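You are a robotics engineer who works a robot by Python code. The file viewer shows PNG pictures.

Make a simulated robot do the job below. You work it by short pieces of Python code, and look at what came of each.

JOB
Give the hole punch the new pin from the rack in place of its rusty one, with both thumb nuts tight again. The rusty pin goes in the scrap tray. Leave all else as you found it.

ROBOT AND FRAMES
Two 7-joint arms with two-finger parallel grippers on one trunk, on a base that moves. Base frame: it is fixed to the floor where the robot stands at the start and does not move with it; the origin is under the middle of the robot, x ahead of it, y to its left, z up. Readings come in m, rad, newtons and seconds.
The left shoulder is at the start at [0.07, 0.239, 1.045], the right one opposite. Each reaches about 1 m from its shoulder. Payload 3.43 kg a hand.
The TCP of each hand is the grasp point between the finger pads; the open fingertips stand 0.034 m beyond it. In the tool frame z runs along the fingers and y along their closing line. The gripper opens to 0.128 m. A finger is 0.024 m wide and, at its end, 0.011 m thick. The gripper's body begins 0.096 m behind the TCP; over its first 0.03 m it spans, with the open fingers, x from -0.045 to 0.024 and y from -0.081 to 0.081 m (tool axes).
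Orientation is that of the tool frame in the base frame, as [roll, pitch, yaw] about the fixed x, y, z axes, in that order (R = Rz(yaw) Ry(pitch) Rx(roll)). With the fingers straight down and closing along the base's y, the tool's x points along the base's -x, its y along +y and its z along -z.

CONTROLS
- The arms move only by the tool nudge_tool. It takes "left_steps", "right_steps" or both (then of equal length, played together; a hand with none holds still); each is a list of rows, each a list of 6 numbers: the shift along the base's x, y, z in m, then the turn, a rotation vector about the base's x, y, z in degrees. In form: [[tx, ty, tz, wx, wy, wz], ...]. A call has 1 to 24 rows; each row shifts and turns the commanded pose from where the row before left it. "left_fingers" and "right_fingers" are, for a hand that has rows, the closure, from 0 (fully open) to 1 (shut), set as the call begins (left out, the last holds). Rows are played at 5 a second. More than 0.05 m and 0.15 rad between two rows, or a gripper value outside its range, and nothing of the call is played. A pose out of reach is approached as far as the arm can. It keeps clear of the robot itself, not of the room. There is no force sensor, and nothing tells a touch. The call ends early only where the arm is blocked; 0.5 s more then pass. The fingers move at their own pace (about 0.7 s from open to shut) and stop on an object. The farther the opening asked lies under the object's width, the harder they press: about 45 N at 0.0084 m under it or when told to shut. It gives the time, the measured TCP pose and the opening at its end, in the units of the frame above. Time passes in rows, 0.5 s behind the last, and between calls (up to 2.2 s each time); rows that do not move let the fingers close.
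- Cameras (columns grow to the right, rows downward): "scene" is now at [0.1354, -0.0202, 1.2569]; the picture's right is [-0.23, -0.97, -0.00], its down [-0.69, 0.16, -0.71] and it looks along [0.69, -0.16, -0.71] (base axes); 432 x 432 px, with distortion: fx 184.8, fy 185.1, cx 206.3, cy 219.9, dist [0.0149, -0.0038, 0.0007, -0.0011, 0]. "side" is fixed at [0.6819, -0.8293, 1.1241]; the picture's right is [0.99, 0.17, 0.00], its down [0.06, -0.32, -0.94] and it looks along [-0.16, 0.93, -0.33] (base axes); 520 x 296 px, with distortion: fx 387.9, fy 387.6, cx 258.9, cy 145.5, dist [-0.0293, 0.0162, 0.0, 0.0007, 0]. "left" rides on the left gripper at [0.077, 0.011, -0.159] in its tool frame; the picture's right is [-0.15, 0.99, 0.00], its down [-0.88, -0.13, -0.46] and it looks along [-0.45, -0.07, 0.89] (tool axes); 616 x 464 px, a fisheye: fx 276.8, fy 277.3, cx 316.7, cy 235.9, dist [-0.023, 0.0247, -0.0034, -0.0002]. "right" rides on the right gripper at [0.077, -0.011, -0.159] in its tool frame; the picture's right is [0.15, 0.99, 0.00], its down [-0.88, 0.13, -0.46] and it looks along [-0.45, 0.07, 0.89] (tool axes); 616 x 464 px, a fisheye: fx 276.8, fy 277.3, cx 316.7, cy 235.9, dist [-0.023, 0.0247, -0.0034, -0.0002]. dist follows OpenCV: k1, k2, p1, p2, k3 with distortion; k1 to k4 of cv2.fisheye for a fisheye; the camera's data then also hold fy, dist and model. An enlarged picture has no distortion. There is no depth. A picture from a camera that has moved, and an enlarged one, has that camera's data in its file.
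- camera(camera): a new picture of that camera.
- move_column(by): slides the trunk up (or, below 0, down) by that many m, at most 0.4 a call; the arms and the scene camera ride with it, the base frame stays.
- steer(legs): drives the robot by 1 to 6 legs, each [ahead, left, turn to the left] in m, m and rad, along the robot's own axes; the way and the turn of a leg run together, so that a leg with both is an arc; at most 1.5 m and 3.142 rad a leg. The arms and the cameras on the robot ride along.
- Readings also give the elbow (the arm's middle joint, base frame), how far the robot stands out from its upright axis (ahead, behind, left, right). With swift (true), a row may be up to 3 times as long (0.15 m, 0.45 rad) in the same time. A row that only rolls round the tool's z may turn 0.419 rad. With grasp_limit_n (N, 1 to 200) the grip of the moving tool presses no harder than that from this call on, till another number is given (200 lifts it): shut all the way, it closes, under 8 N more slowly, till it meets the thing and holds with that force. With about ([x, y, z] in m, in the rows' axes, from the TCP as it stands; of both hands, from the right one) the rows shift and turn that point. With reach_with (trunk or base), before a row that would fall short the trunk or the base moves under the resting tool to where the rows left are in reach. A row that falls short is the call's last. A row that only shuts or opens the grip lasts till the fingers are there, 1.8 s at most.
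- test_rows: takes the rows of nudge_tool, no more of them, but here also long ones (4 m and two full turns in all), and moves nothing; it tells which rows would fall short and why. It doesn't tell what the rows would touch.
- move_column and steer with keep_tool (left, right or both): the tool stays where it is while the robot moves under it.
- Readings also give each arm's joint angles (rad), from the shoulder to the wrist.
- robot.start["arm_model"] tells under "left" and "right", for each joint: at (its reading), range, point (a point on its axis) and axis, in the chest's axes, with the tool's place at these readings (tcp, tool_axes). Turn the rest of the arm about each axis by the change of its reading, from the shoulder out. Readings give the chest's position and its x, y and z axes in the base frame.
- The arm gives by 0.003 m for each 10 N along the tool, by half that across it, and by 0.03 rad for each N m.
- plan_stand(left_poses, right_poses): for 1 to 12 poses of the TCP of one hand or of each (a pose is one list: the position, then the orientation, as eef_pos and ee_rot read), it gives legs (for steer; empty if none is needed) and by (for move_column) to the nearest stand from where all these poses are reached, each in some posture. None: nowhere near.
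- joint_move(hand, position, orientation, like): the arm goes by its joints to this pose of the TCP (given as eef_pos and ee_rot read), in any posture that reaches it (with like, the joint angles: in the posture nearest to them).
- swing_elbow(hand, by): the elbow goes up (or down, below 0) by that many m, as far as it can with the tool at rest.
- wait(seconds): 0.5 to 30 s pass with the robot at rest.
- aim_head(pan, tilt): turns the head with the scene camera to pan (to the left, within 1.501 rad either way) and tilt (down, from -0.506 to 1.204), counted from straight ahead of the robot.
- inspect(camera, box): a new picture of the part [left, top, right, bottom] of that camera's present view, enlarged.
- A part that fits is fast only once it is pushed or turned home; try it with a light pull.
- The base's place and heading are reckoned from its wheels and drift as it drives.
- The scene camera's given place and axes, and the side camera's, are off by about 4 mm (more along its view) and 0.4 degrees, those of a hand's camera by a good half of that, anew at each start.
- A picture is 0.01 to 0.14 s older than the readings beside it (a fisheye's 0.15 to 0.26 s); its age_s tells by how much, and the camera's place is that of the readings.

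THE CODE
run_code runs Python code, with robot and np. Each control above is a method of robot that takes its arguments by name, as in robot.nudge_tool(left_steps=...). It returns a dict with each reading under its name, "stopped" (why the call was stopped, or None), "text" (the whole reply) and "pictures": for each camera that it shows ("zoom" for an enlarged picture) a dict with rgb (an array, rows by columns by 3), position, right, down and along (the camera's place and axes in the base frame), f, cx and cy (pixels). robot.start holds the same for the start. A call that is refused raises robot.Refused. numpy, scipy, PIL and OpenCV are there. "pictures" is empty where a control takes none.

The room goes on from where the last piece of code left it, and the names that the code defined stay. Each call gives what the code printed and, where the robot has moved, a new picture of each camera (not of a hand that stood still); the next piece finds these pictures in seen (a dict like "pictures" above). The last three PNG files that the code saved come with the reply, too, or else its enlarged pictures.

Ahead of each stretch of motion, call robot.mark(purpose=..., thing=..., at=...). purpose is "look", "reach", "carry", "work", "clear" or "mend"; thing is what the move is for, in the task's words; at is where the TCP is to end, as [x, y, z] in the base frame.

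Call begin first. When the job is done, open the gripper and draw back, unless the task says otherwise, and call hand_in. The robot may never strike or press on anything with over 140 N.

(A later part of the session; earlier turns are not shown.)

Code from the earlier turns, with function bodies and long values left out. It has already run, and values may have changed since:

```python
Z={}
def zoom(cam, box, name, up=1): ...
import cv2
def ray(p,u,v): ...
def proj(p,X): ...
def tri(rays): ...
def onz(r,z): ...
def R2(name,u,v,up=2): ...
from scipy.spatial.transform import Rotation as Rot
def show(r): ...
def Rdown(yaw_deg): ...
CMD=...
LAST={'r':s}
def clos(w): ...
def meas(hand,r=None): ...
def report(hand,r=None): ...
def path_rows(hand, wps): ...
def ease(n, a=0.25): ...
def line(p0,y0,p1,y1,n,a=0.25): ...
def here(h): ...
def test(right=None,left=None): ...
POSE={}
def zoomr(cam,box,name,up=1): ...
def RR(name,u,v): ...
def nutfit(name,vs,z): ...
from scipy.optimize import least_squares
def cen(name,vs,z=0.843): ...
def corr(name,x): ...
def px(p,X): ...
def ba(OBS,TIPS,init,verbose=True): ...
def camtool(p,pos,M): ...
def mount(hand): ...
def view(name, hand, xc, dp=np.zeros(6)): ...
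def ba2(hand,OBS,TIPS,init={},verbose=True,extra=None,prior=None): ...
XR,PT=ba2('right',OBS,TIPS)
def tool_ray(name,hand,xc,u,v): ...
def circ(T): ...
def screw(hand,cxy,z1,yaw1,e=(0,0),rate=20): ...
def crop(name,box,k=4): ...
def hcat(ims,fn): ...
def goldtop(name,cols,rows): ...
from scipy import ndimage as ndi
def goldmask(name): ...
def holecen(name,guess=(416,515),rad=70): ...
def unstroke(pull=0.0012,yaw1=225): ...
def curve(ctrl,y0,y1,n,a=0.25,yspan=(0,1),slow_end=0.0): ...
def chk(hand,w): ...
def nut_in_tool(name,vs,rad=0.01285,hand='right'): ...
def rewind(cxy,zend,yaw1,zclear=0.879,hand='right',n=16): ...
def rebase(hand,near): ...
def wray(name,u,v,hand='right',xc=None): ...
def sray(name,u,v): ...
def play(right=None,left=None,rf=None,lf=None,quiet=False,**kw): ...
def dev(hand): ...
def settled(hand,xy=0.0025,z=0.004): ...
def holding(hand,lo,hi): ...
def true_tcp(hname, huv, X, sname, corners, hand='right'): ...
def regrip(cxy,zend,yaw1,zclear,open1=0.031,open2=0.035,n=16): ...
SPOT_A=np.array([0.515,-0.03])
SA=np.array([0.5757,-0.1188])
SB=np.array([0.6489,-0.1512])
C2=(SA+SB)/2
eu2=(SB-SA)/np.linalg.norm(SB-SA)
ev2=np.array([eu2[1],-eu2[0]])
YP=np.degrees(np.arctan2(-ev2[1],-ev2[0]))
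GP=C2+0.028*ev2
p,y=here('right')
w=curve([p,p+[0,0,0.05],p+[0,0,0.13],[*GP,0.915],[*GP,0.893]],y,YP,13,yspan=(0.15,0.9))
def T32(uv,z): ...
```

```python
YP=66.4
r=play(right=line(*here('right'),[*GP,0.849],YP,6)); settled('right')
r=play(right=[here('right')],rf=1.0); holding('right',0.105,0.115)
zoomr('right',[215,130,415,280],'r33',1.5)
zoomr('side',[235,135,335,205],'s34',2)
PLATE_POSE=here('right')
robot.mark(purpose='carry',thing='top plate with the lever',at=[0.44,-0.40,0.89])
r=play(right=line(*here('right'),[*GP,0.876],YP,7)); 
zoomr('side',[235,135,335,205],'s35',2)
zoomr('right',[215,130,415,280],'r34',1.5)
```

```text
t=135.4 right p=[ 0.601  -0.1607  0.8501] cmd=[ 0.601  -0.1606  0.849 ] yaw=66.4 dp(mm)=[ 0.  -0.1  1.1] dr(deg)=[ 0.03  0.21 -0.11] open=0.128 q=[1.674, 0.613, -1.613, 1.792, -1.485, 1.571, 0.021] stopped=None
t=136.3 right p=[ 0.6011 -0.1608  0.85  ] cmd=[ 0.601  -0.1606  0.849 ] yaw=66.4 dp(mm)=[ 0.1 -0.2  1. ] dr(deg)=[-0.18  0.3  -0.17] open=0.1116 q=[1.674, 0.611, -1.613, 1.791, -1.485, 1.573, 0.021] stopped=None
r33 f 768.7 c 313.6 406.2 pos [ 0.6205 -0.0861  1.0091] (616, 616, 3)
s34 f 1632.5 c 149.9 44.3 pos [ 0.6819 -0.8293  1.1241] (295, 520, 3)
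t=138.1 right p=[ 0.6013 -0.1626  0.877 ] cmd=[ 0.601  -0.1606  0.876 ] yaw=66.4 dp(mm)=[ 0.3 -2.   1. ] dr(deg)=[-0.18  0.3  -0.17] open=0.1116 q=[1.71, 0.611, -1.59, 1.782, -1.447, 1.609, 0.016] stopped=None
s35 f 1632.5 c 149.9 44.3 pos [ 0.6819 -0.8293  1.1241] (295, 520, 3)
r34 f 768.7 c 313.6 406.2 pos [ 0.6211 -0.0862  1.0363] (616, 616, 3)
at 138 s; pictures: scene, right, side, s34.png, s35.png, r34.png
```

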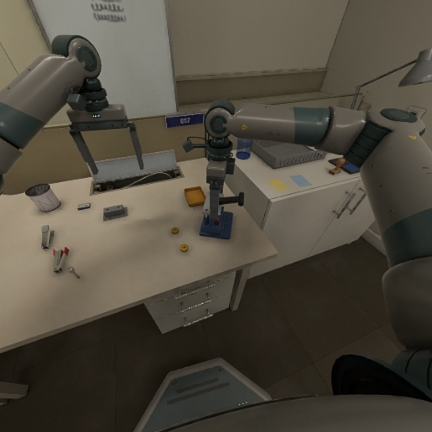

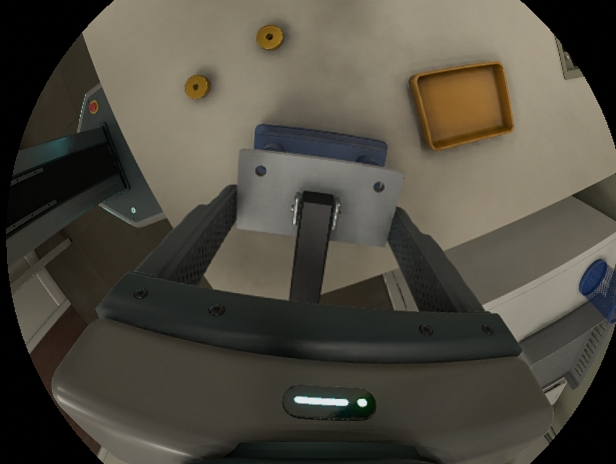

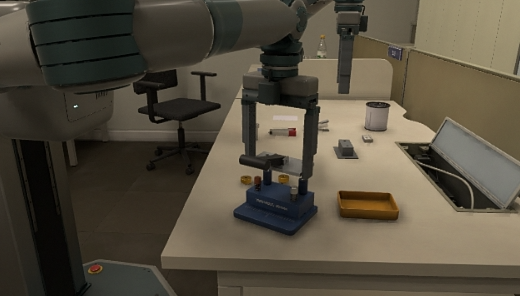

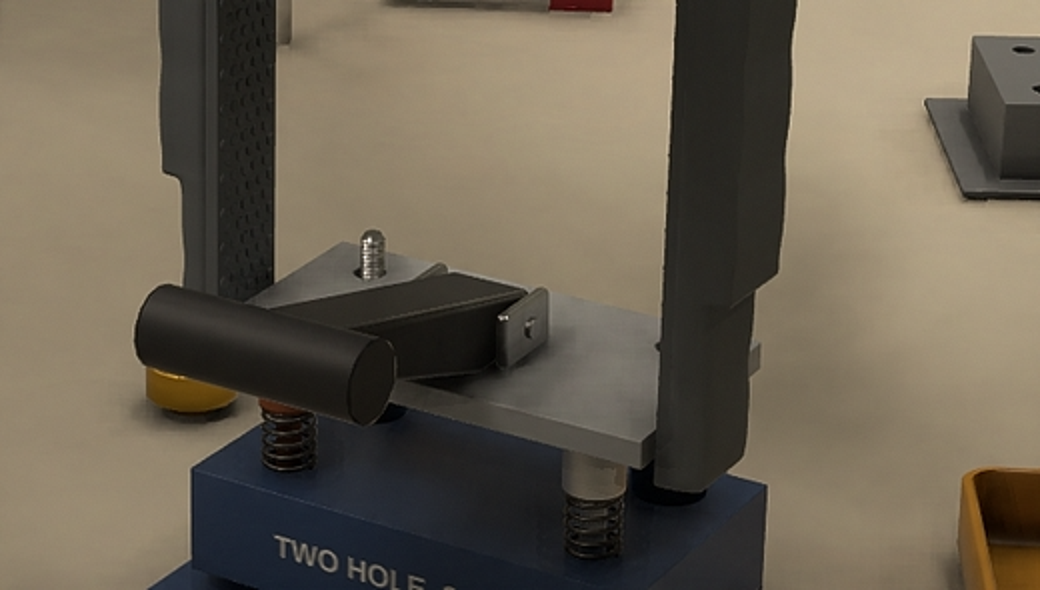

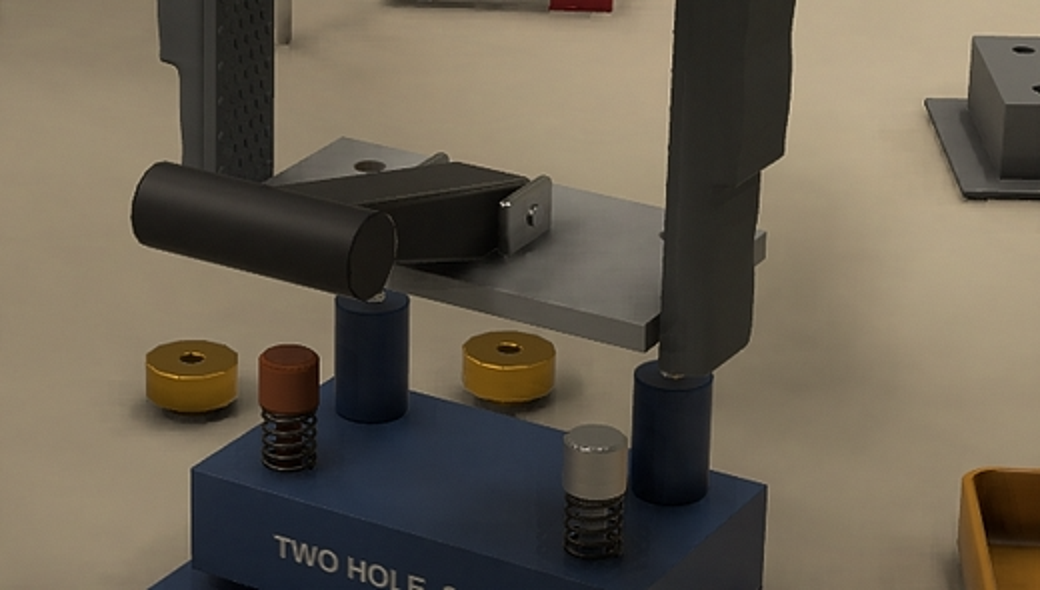

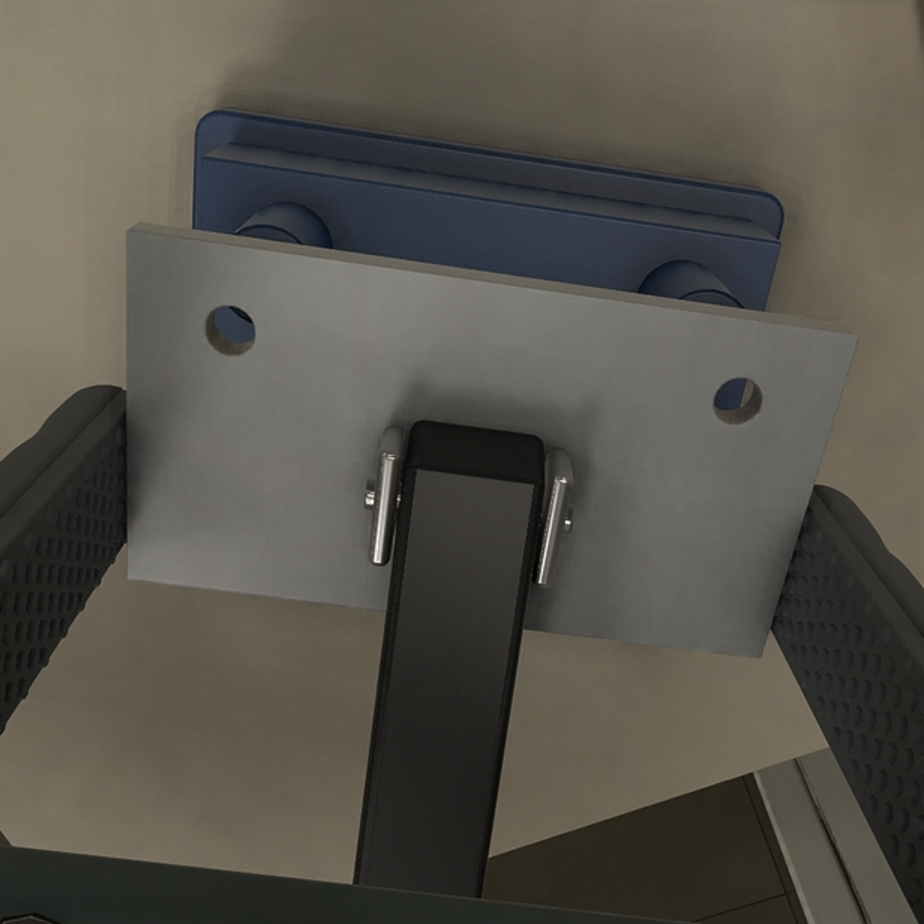

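```python
PIN=SA+0.036*ev2
o,d=sray('s35',289,354); t=(PIN[1]-o[1])/d[1]; print(PIN,o+t*d)
CMD['left']['p']=np.array([0.7227,0.1320,0.9818])
p,y=here('right'); HOLD=np.array([0.44,-0.40,0.895])
wr=curve([p,p+[0,0,0.012],p+[-0.02,-0.03,0.02],HOLD],y,y,16)
p,y=here('left')
wl=[(p,y)]*2+curve([p,[PIN[0]+0.02,PIN[1]+0.035,0.925],[*PIN,0.905],[*PIN,0.880]],y,210,17,yspan=(0.0,0.85))
chk('right',wr);chk('left',wl)
wr2=wr+[wr[-1]]*(len(wl)-len(wr))
print(np.round([np.linalg.norm(a[0][:2]-b[0][:2]) for a,b in zip(wr2,wl)],3))
test(right=wr2,left=wl)
```

```text
[ 0.5611 -0.1517] [ 0.5609 -0.1517  0.8204]
16 max step 0.0263 max turn 0.0
19 max step 0.0299 max turn 2.6
[0.318 0.325 0.334 0.341 0.346 0.35  0.352 0.352 0.35  0.347 0.341 0.334
 0.325 0.315 0.302 0.289 0.279 0.277 0.276]
every row is in reach
at 138 s; pictures: scene, side
```

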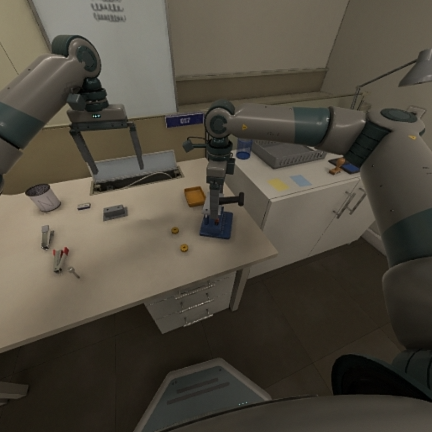

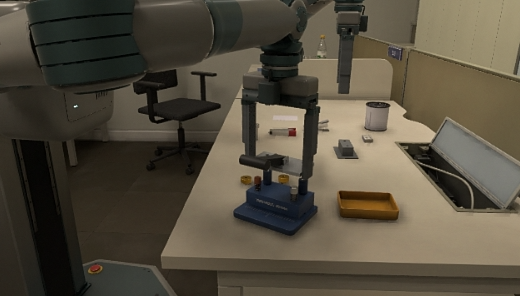

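```python
robot.mark(purpose='reach',thing='rusty pin',at=[*PIN,0.8445])
r=play(right=wr2,left=wl,lf=clos(0.028))
print(r['text'])
zoomr('left',[265,150,365,250],'l2',1.5)
zoomr('side',[235,150,295,200],'s36',2)
zoomr('left',[200,110,400,290],'l3',1.5)
```

```text
t=143.2 right p=[ 0.4404 -0.4012  0.8974] cmd=[ 0.44  -0.4    0.895] yaw=66.4 dp(mm)=[ 0.4 -1.2  2.4] dr(deg)=[-0.13  0.28 -0.17] open=0.1116 q=[1.772, 1.304, -1.541, 2.215, -1.395, 1.721, -0.232] stopped=None
t=143.2 left p=[ 0.5603 -0.1506  0.8803] cmd=[ 0.5611 -0.1517  0.88  ] yaw=210.0 dp(mm)=[-0.8  1.1  0.3] dr(deg)=[ 0.04  0.35 -0.12] open=0.0285 q=[1.653, -0.058, -1.494, 1.419, 1.644, -1.651, 2.004] stopped=None
time: 143.2
left_eef_pos: [0.5603, -0.1506, 0.8803]
left_ee_rot: [3.138, -0.005, -2.62]
left_opening: 0.0285
left_joint angles: [1.653, -0.058, -1.494, 1.419, 1.644, -1.651, 2.004]
left_elbow: [0.4928, 0.1801, 1.0889]
right_eef_pos: [0.4404, -0.4012, 0.8974]
right_ee_rot: [-3.138, 0.004, 1.156]
right_opening: 0.1116
right_joint angles: [1.772, 1.304, -1.541, 2.215, -1.395, 1.721, -0.232]
right_elbow: [0.2103, -0.6432, 1.0817]
left joints allow a turn about the tool's z of: [4.887, -1.047]
right joints allow a turn about the tool's z of: [3.142, -2.618]
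trunk travel left (down, up): [-0.529, 0.411]
robot x, y, heading: [-0.0005, -0.0008, -0.001]
stands out: [0.613, 0.299, 0.3, 0.72]
chest position: [0.0041, -0.003, 1.0517]
chest axes: [[1.0, 0.0, -0.004], [0.0, 1.0, 0.0025], [0.004, -0.0025, 1.0]]
head pan, tilt: [-0.23, 0.78]
l2 f 1625.1 c 318.5 529.9 pos [ 0.4888 -0.1799  1.0418] (616, 616, 3)
s36 f 2286.6 c 224.0 -26.7 pos [ 0.6819 -0.8293  1.1241] (295, 520, 3)
l3 f 746.4 c 364.5 425.4 pos [ 0.4888 -0.1799  1.0418] (616, 616, 3)
at 143 s; pictures: scene, right, left, side, l2.png, s36.png, l3.png
```

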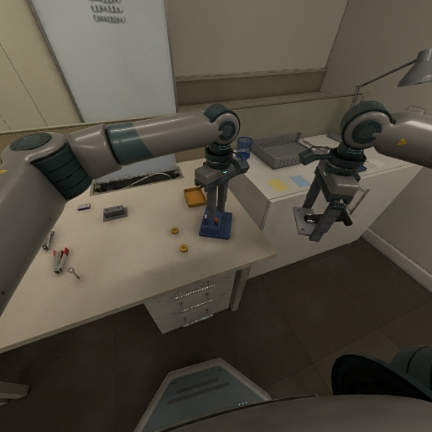

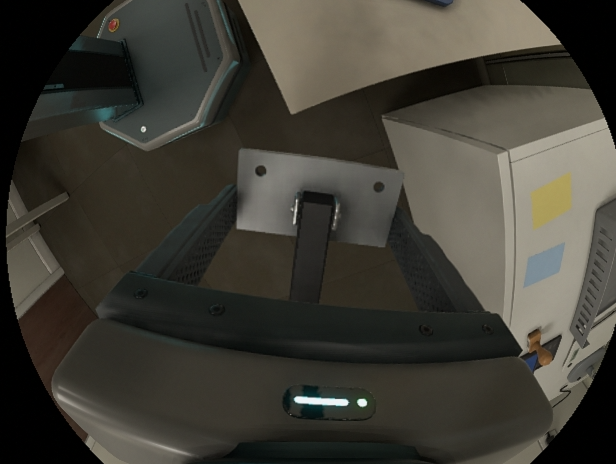

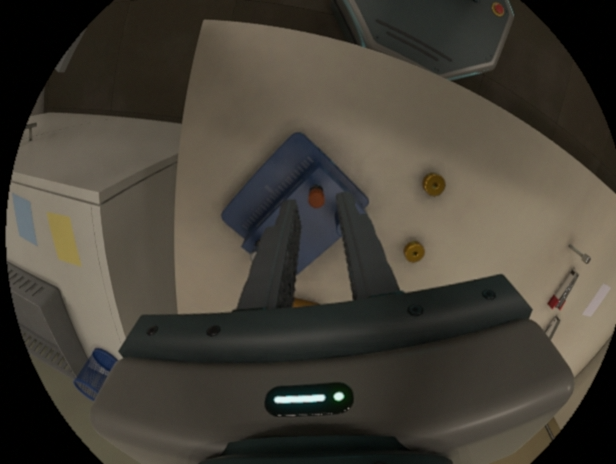

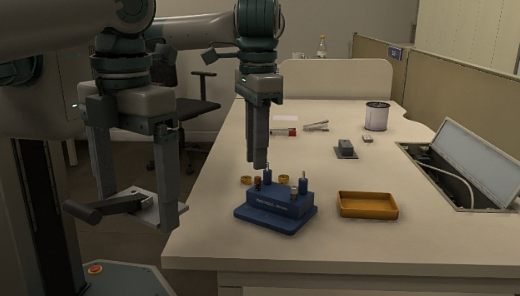

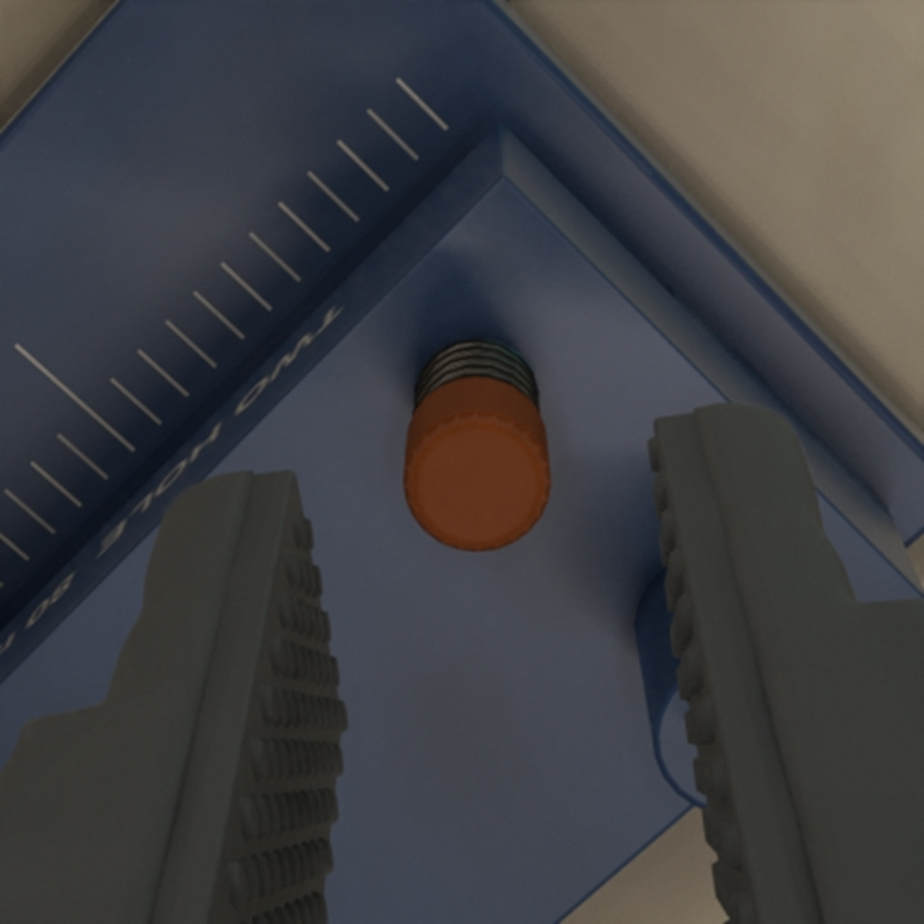

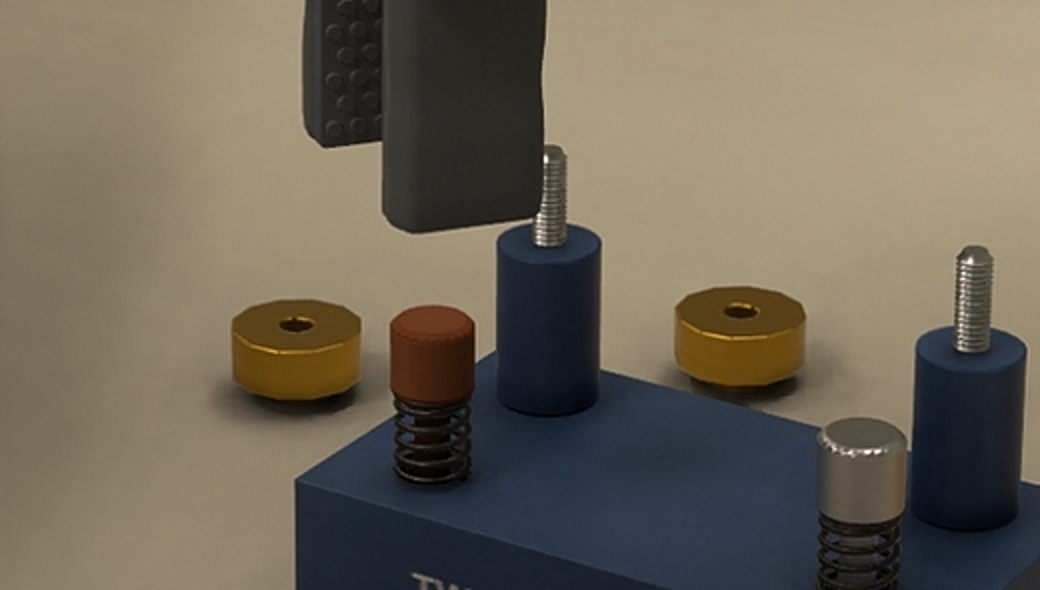

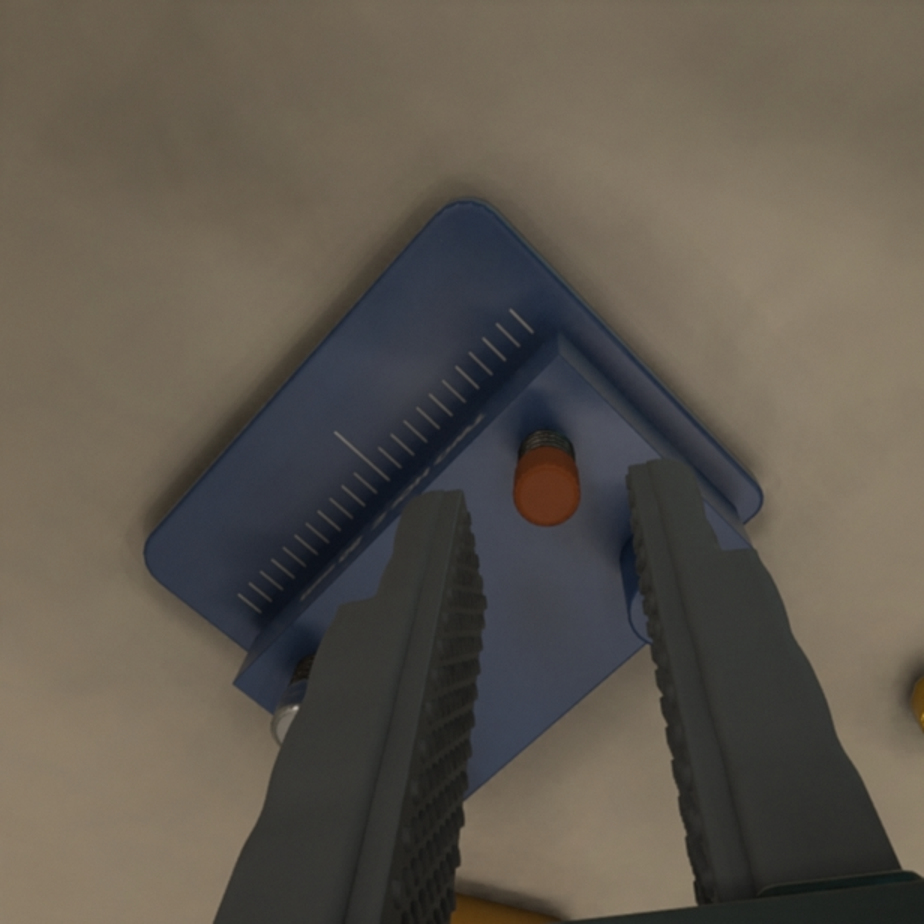

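```python
def calib_tips(hand,TIPS,extra=[]):
    def f(x):
        res=list(x[:3]/0.0025)+list(x[3:6]/0.004)
        for im,a,b,op in TIPS:
            p,pp,M=view(im,hand,x); sc=p['f']*p['up']/0.2
            res+=list((px(p,pp+M@np.array([0.0118,-op/2-0.001,0.034]))-a)/sc/0.00015)
            res+=list((px(p,pp+M@np.array([0.0118,op/2+0.001,0.034]))-b)/sc/0.00015)
        for im,uv,X,sg in extra:
            p,pp,M=view(im,hand,x); sc=p['f']*p['up']/np.linalg.norm(X-p['position'])
            res+=list((px(p,X)-uv)/sc/sg)
        return np.array(res)
    so=least_squares(f,np.zeros(6),x_scale=0.001); print(so.x[:3]*1000,np.degrees(so.x[3:]),np.round(so.fun,1)); return so.x
XL=calib_tips('left',[('l2',(294,472),(655,420),0.0283)])
print(onz(tool_ray('l2','left',XL,477,484),0.880-0.8204)*1000)
print(tri([wray('l2',477,484,'left',XL),sray('s36',433,321)]))
XPIN=np.array([0.5609,-0.1517,0.8204])
def true_tcp2(hname,huv,X,sname,corners,hand,xc):
    o,d=wray(hname,*huv,hand=hand,xc=xc); p0=POSE[hname][2]; M=Rdown(POSE[hname][3]).as_matrix()
    def f(t):
        res=list(np.cross(X-(o+t),d))
        for uv,q in corners:
            so,sd=sray(sname,*uv); res+=list(np.cross(p0+t+M@np.array(q)-so,sd))
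        return np.array(res)*1000
    so=least_squares(f,np.zeros(3),x_scale=0.001); return so.x*1000,np.round(so.fun,2)
print(true_tcp2('l2',(477,484),XPIN,'s36',[((324,147),(0.0118,0.0152,0.034))],'left',XL))
```

```text
[-1.2263 -0.6029 -0.4159] [ 0.0214 -0.0428  0.0329] [-0.5 -0.2 -0.2  0.1 -0.2  0.1 -0.1 -0.2  0.1  0.2]
[-0.6845 -1.5845 59.6   ]
(array([ 0.5618, -0.153 ,  0.8207]), array([0.0006, 0.0006]))
(array([-1.8076,  0.9789,  0.0658]), array([-0.06,  0.16,  0.  , -0.07,  0.05,  0.15]))
at 143 s; pictures: none, as the robot has not moved
```

```python
PG=PIN+np.array([0.0015,-0.001])
p,y=here('left')
w=curve([p,[*PG,0.868],[*PG,0.8444]],y,y,6); chk('left',w)
r=play(left=w); settled('left')
zoomr('left',[265,150,365,250],'l4',1.5)
zoomr('side',[235,150,295,200],'s37',2)
r=play(left=[here('left')],lf=1.0); holding('left',0.009,0.016)
zoomr('left',[265,150,365,250],'l5',1.5)
zoomr('side',[235,150,295,200],'s38',2)
```

```text
6 max step 0.0082 max turn 0.0
t=144.8 left p=[ 0.5609 -0.1509  0.8446] cmd=[ 0.5626 -0.1527  0.8444] yaw=210.0 dp(mm)=[-1.7  1.8  0.2] dr(deg)=[ 0.04  0.35 -0.12] open=0.0285 q=[1.602, -0.056, -1.525, 1.424, 1.599, -1.616, 2.002] stopped=None
Traceback (most recent call last):
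  File "code53", line 5, in <module>
    r=play(left=w); settled('left')
                    ~~~~~~~^^^^^^^^
  File "code40", line 25, in settled
    if np.linalg.norm(d[:2])>xy or abs(d[2])>z: raise RuntimeError(f'off by {d}')
                                                ^^^^^^^^^^^^^^^^^^^^^^^^^^^^^^^^^
RuntimeError: off by [-0.0017  0.0018  0.0002]
at 145 s; pictures: scene, left, side
```

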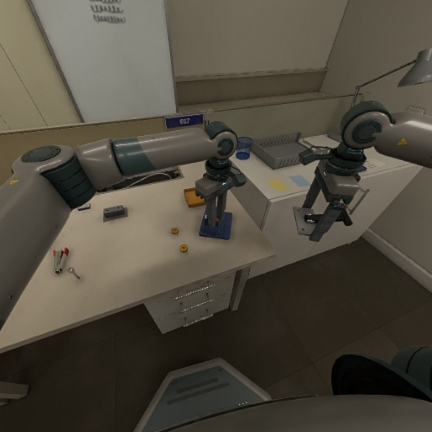

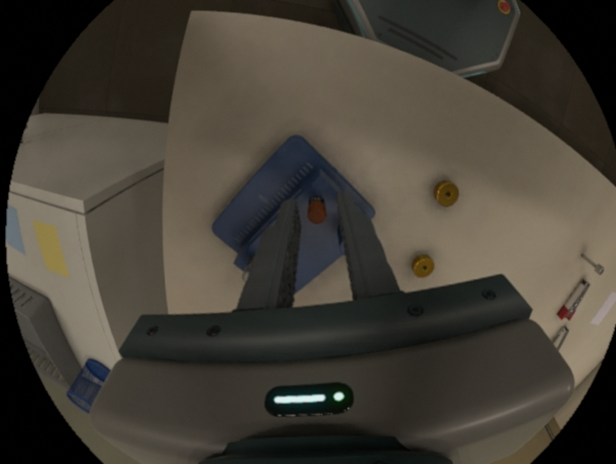

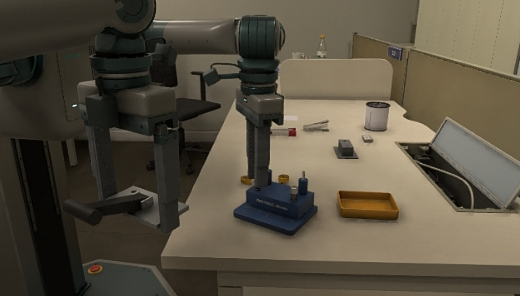

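```python
zoomr('left',[265,150,365,250],'l4',1.5)
zoomr('side',[235,150,295,200],'s37',2)
def rustcen(name):
    im=cv2.GaussianBlur(Z[name]['rgb'].astype(np.float32),(0,0),1.0)
    m=((im[...,0]-im[...,2])/(im[...,0]+im[...,2]+8)>0.35)
    lab,n=ndi.label(m); i=np.argmax(ndi.sum(m,lab,range(1,n+1)))+1; ys,xs=np.nonzero(lab==i); up=Z[name]['up']
    return xs.min()*up,(xs.max()+1)*up,ys.min()*up,(ys.max()+1)*up
print(rustcen('l2'),rustcen('l4'))
```

```text
l4 f 1625.1 c 318.5 529.9 pos [ 0.4903 -0.1813  1.0062] (616, 616, 3)
s37 f 2286.6 c 224.0 -26.7 pos [ 0.6819 -0.8293  1.1241] (295, 520, 3)
(np.float64(405.0), np.float64(549.0), np.float64(375.0), np.float64(550.5)) (np.float64(399.0), np.float64(562.5), np.float64(486.0), np.float64(688.5))
at 145 s; pictures: l4.png, s37.png
```

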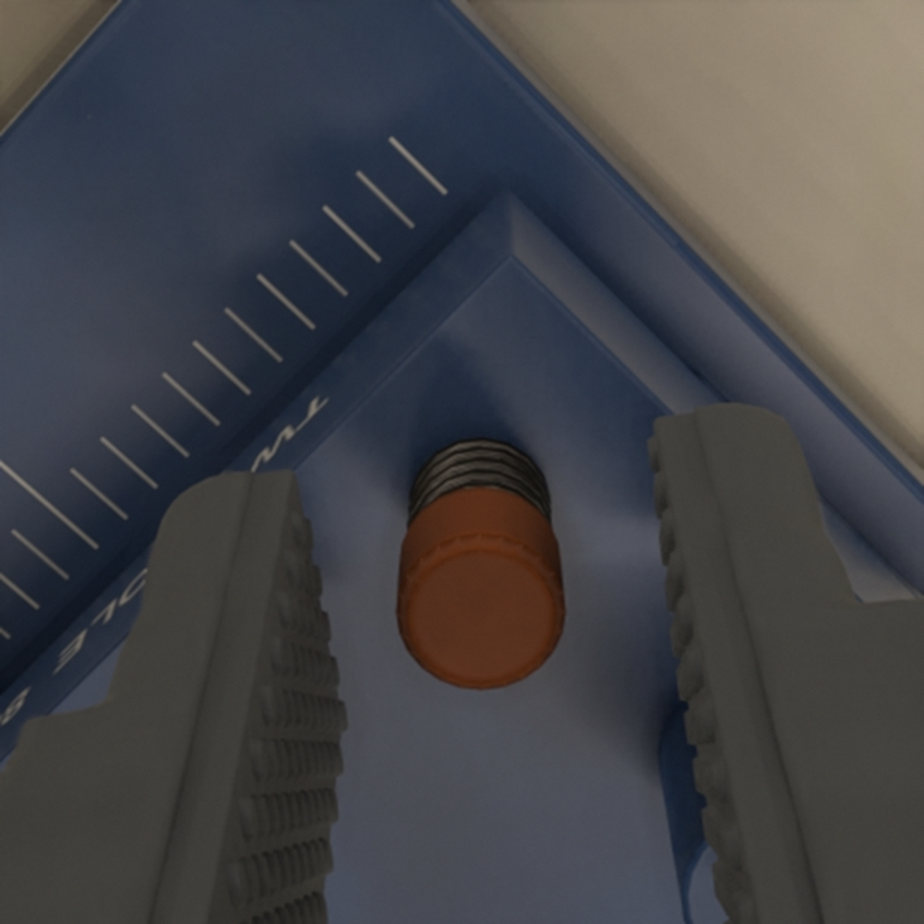

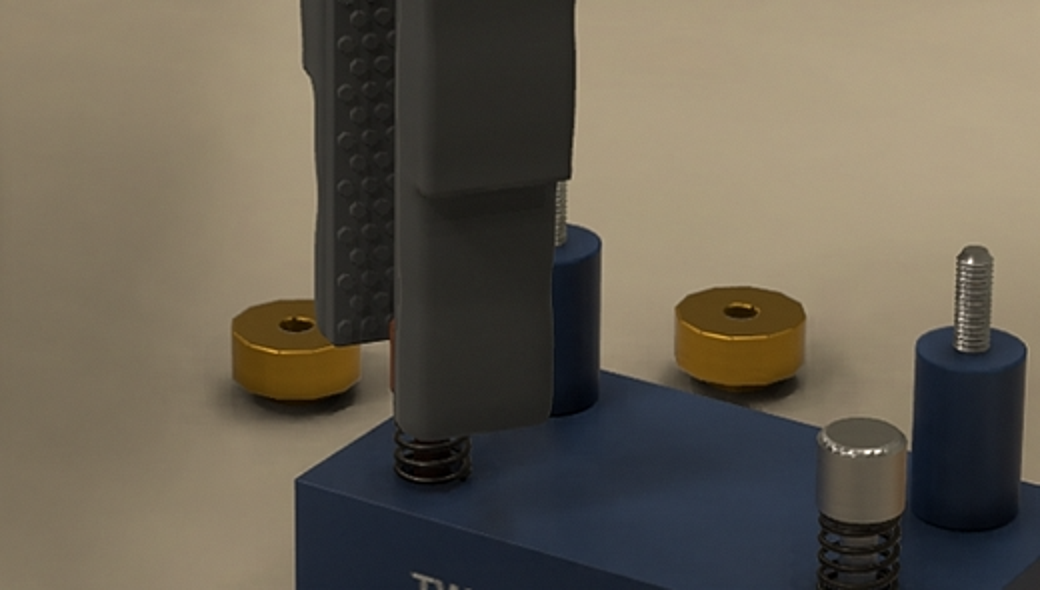

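```python
print(onz(tool_ray('l4','left',XL,481,612),0.8444-0.8204)*1000)
print(true_tcp2('l4',(481,612),XPIN,'s37',[((334,346),(0.0118,0.0152,0.034))],'left',XL))
r=play(left=[here('left')],lf=1.0); holding('left',0.009,0.016)
zoomr('left',[265,150,365,250],'l5',1.5)
PIN_POSE=here('left')
robot.mark(purpose='carry',thing='rusty pin',at=[0.785,-0.118,0.815])
r=play(left=line(*here('left'),[*PG,0.8444+0.047],210,9))
zoomr('left',[265,150,365,250],'l6',1.5)
zoomr('side',[235,150,295,200],'s39',2)
```

```text
[ 1.1531 -0.9617 24.    ]
(array([-1.7135,  2.2252,  0.0888]), array([-0.17,  0.43, -0.  , -0.23,  0.13,  0.38]))
t=145.3 left p=[ 0.5608 -0.1511  0.8443] cmd=[ 0.5626 -0.1527  0.8444] yaw=210.0 dp(mm)=[-1.8  1.6 -0.1] dr(deg)=[-0.11  0.   -0.23] open=0.0124 q=[1.602, -0.054, -1.525, 1.431, 1.592, -1.613, 2.007] stopped=None
l5 f 1625.1 c 318.5 529.9 pos [ 0.4892 -0.1812  1.0048] (616, 616, 3)
t=147.5 left p=[ 0.5606 -0.1522  0.8934] cmd=[ 0.5626 -0.1527  0.8914] yaw=210.0 dp(mm)=[-2.   0.5  2. ] dr(deg)=[-0.11  0.   -0.23] open=0.0123 q=[1.676, -0.059, -1.489, 1.412, 1.658, -1.658, 2.0] stopped=None
l6 f 1625.1 c 318.5 529.9 pos [ 0.4897 -0.1807  1.054 ] (616, 616, 3)
s39 f 2286.6 c 224.0 -26.7 pos [ 0.6819 -0.8293  1.1241] (295, 520, 3)
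at 148 s; pictures: scene, left, side, l5.png, l6.png, s39.png
```

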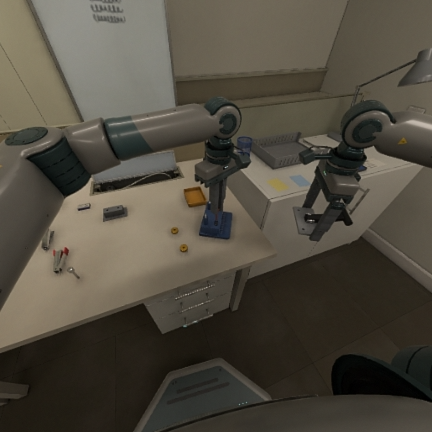

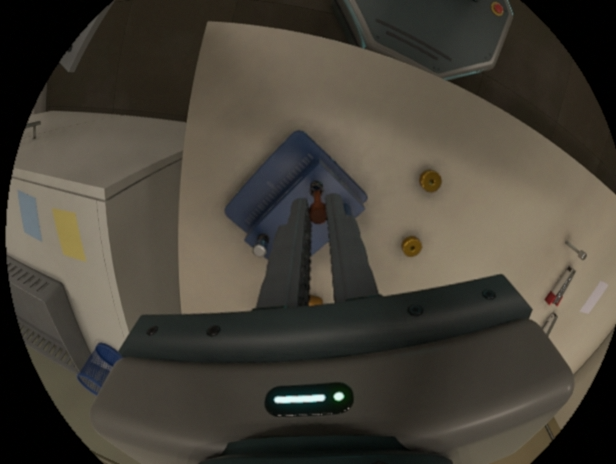

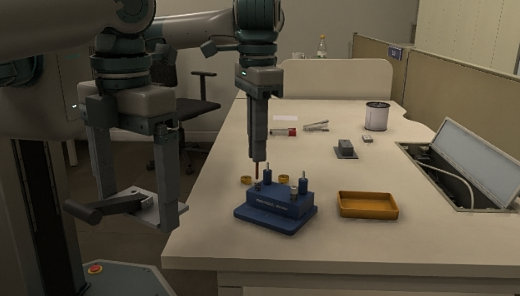

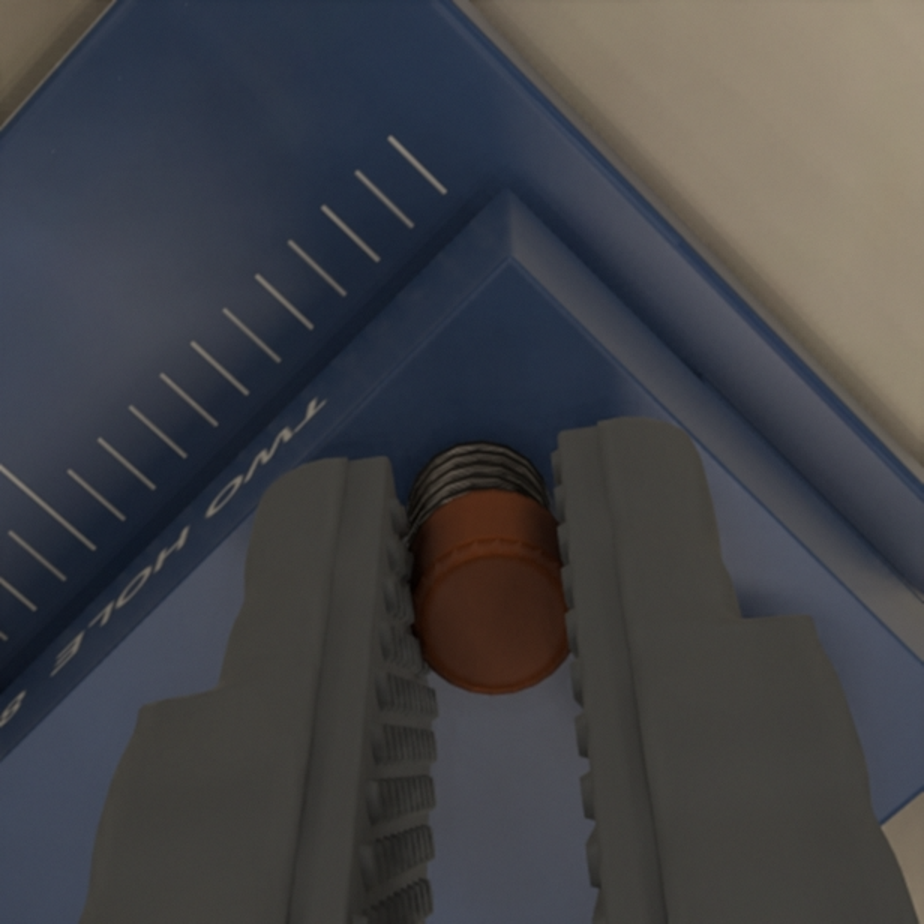

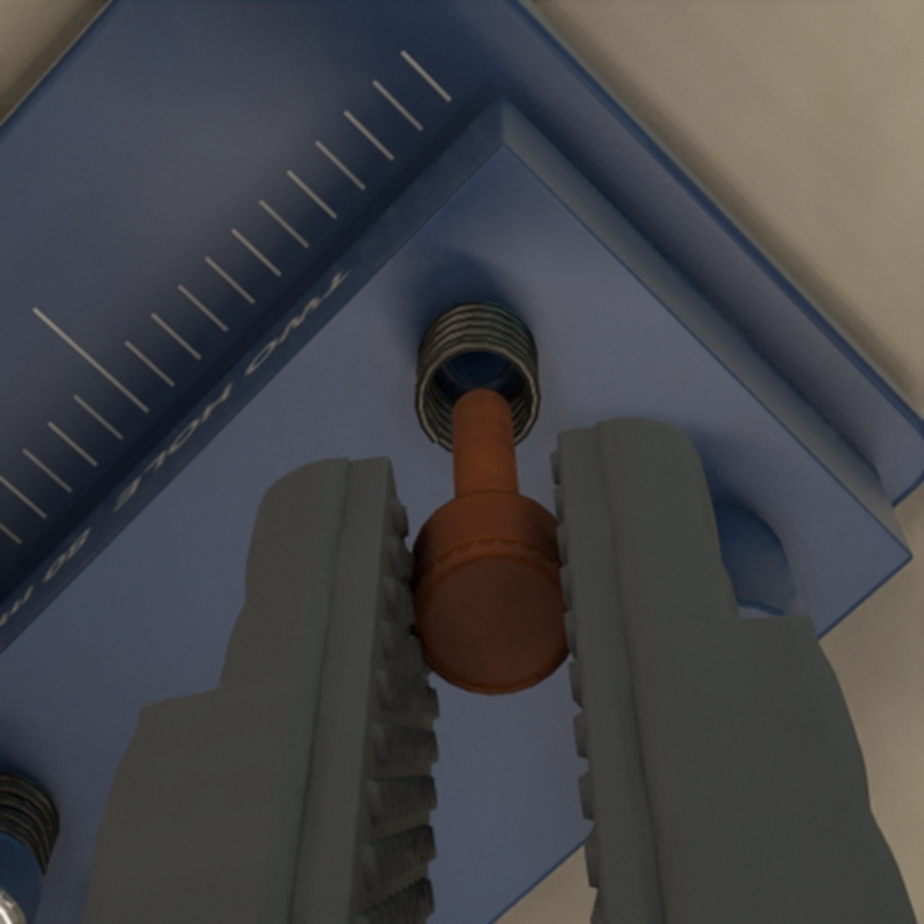

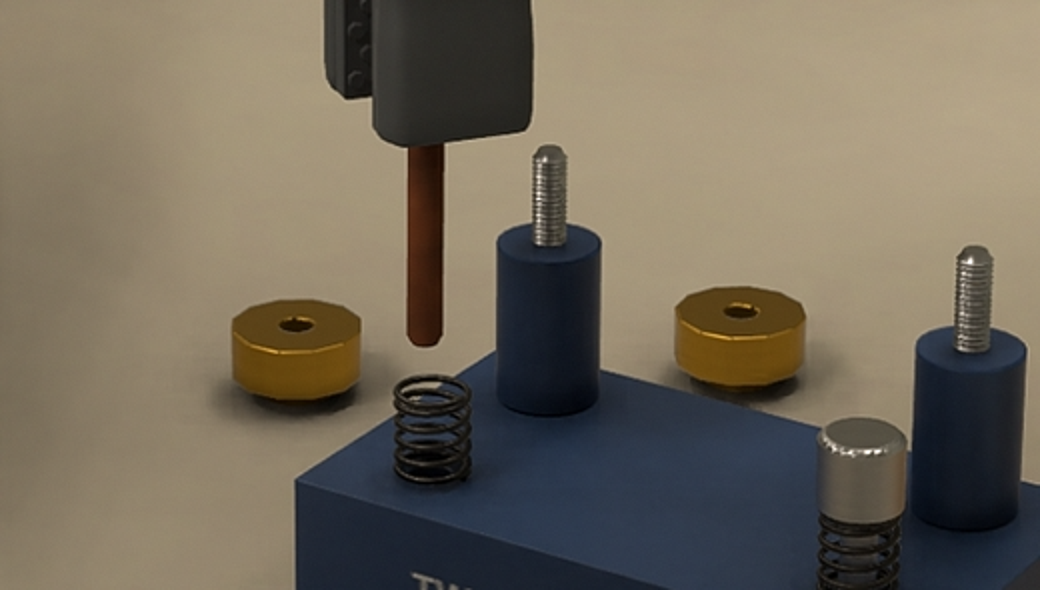

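```python
from scipy.spatial.transform import Slerp
def playR(hand,pts,R0,R1,fr,fing=None,dry=False,**kw):
    # pts: positions per row; fr: orientation fraction per row
    sl=Slerp([0,1],Rot.concatenate([R0,R1])); Rs=[R0]+[sl(float(f)) for f in fr]
    p=CMD[hand]['p'].copy(); rows=[]
    for i,q in enumerate(pts):
        rows.append([*map(float,q-p),*map(float,np.degrees((Rs[i+1]*Rs[i].inv()).as_rotvec()))]); p=q
    A=np.array(rows); print(len(rows),np.linalg.norm(A[:,:3],axis=1).max(),np.linalg.norm(A[:,3:],axis=1).max())
    a={hand+'_steps':rows}
    if dry: print(robot.test_rows(**a)['text']); return Rs
    if fing is not None: a[hand+'_fingers']=fing
    r=robot.nudge_tool(**a,**kw); LAST['r']=r; CMD[hand]['p']=np.array(pts[-1])
    pm,M=meas(hand); print(r['time'],pm,(pm-pts[-1])*1000,np.degrees((Rot.from_matrix(M)*R1.inv()).as_rotvec()),r[hand+'_opening'],r[hand+'_joint angles'])
    if r['stopped'] or 'short by' in r['text']: print(r['text']); raise RuntimeError('stopped')
    return Rs
hd=np.radians(165); lean=np.array([np.cos(hd),np.sin(hd),0]); ax=np.cross([0,0,1],lean)
RT=Rot.from_rotvec(ax*np.radians(40))*Rdown(165)
tip=np.array([0.807,-0.125,0.7545]); TP=tip-RT.apply([0,0,0.076]); print(TP,RT.as_matrix())
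p,y=here('left')
cw=curve([p,p+[0,0,0.03],[0.60,-0.14,0.935],[0.74,-0.115,0.915],TP+[0,0,0.04],TP],0,1,18,yspan=(0.15,0.9))
pts=[q for q,_ in cw]; fr=[f for _,f in cw]
Rs=playR('left',pts,Rdown(210),RT,fr,dry=True)
for q,R in zip(pts,Rs[1:]): print(q,'tip',q+R.apply([0,0,0.076]),'cam',q+R.apply([0.077,0.011,-0.159]))
```

```text
[ 0.7598 -0.1124  0.8127] [[-0.7399  0.2588  0.6209]
 [ 0.1983  0.9659 -0.1664]
 [-0.6428  0.     -0.766 ]]
18 0.02393812459178807 5.503801661512497
every row is in reach
[ 0.5628 -0.1527  0.8962] tip [ 0.5628 -0.1527  0.8202] cam [ 0.4906 -0.1816  1.0552]
[ 0.5639 -0.1523  0.9052] tip [ 0.5639 -0.1523  0.8292] cam [ 0.4917 -0.1813  1.0642]
[ 0.5681 -0.1508  0.9171] tip [ 0.5688 -0.1508  0.8411] cam [ 0.4944 -0.1793  1.0755]
[ 0.5794 -0.147   0.9274] tip [ 0.5827 -0.1467  0.8515] cam [ 0.4991 -0.1734  1.0829]
[ 0.5969 -0.142   0.9308] tip [ 0.6036 -0.1415  0.8551] cam [ 0.5086 -0.1653  1.0824]
[ 0.6172 -0.1376  0.9306] tip [ 0.6278 -0.1369  0.8554] cam [ 0.5199 -0.1567  1.0773]
[ 0.639  -0.1332  0.9289] tip [ 0.6541 -0.1328  0.8544] cam [ 0.5324 -0.1472  1.0695]
[ 0.6619 -0.129   0.9261] tip [ 0.6816 -0.1291  0.8527] cam [ 0.546  -0.1367  1.0597]
[ 0.6852 -0.1248  0.9224] tip [ 0.7095 -0.1258  0.8505] cam [ 0.5606 -0.1254  1.0482]
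[ 0.708  -0.1208  0.9166] tip [ 0.7369 -0.123   0.8464] cam [ 0.5757 -0.1135  1.034 ]
[ 0.7292 -0.1171  0.9074] tip [ 0.7623 -0.1209  0.8391] cam [ 0.5903 -0.1014  1.016 ]
[ 0.7456 -0.1143  0.8927] tip [ 0.7826 -0.1199  0.8266] cam [ 0.6015 -0.0902  0.9928]
[ 0.7529 -0.1133  0.8735] tip [ 0.7933 -0.1207  0.8095] cam [ 0.605  -0.081   0.9653]
[ 0.7566 -0.1128  0.8552] tip [ 0.7998 -0.1221  0.7934] cam [ 0.6062 -0.0729  0.9396]
[ 0.7586 -0.1125  0.8394] tip [ 0.804  -0.1235  0.7794] cam [ 0.6067 -0.0662  0.9174]
[ 0.7595 -0.1124  0.8266] tip [ 0.8064 -0.1248  0.7682] cam [ 0.6067 -0.0609  0.8997]
[ 0.7598 -0.1124  0.8175] tip [ 0.807  -0.125   0.7593] cam [ 0.6069 -0.06    0.8899]
[ 0.7598 -0.1124  0.8127] tip [ 0.807  -0.125   0.7545] cam [ 0.607 -0.06   0.885]
at 148 s; pictures: scene, side
```

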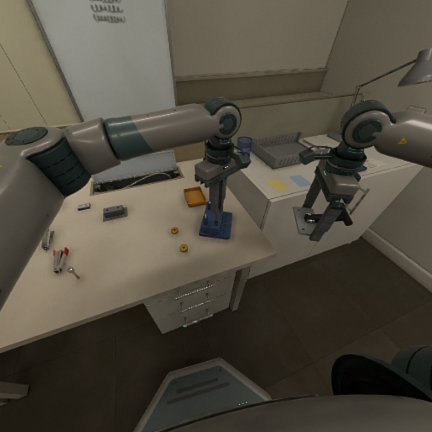

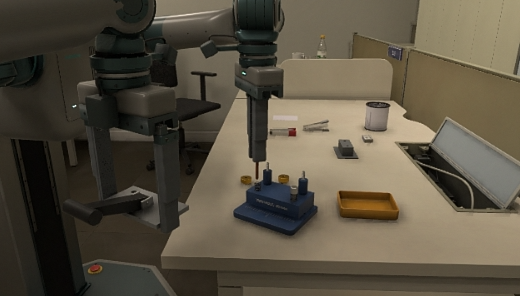

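```python
Rs=playR('left',pts,Rdown(210),RT,fr)
zoomr('side',[320,160,410,230],'s40',2)
zoomr('left',[235,120,395,280],'l7',1.5)
```

```text
18 0.02393812459178807 5.503801661512497
151.6 [ 0.7592 -0.1116  0.8146] [-0.6127  0.7562  1.8806] [ 0.0065  0.1247 -0.0672] 0.0123 [1.604, 0.089, -1.751, 1.433, 0.949, -1.124, 1.29]
s40 f 1626.6 c -186.6 -61.1 pos [ 0.6819 -0.8293  1.1241] (295, 520, 3)
l7 f 967.4 c 314.7 450.7 pos [ 0.6074 -0.0582  0.8886] (616, 616, 3)
at 152 s; pictures: scene, left, side, s40.png, l7.png
```

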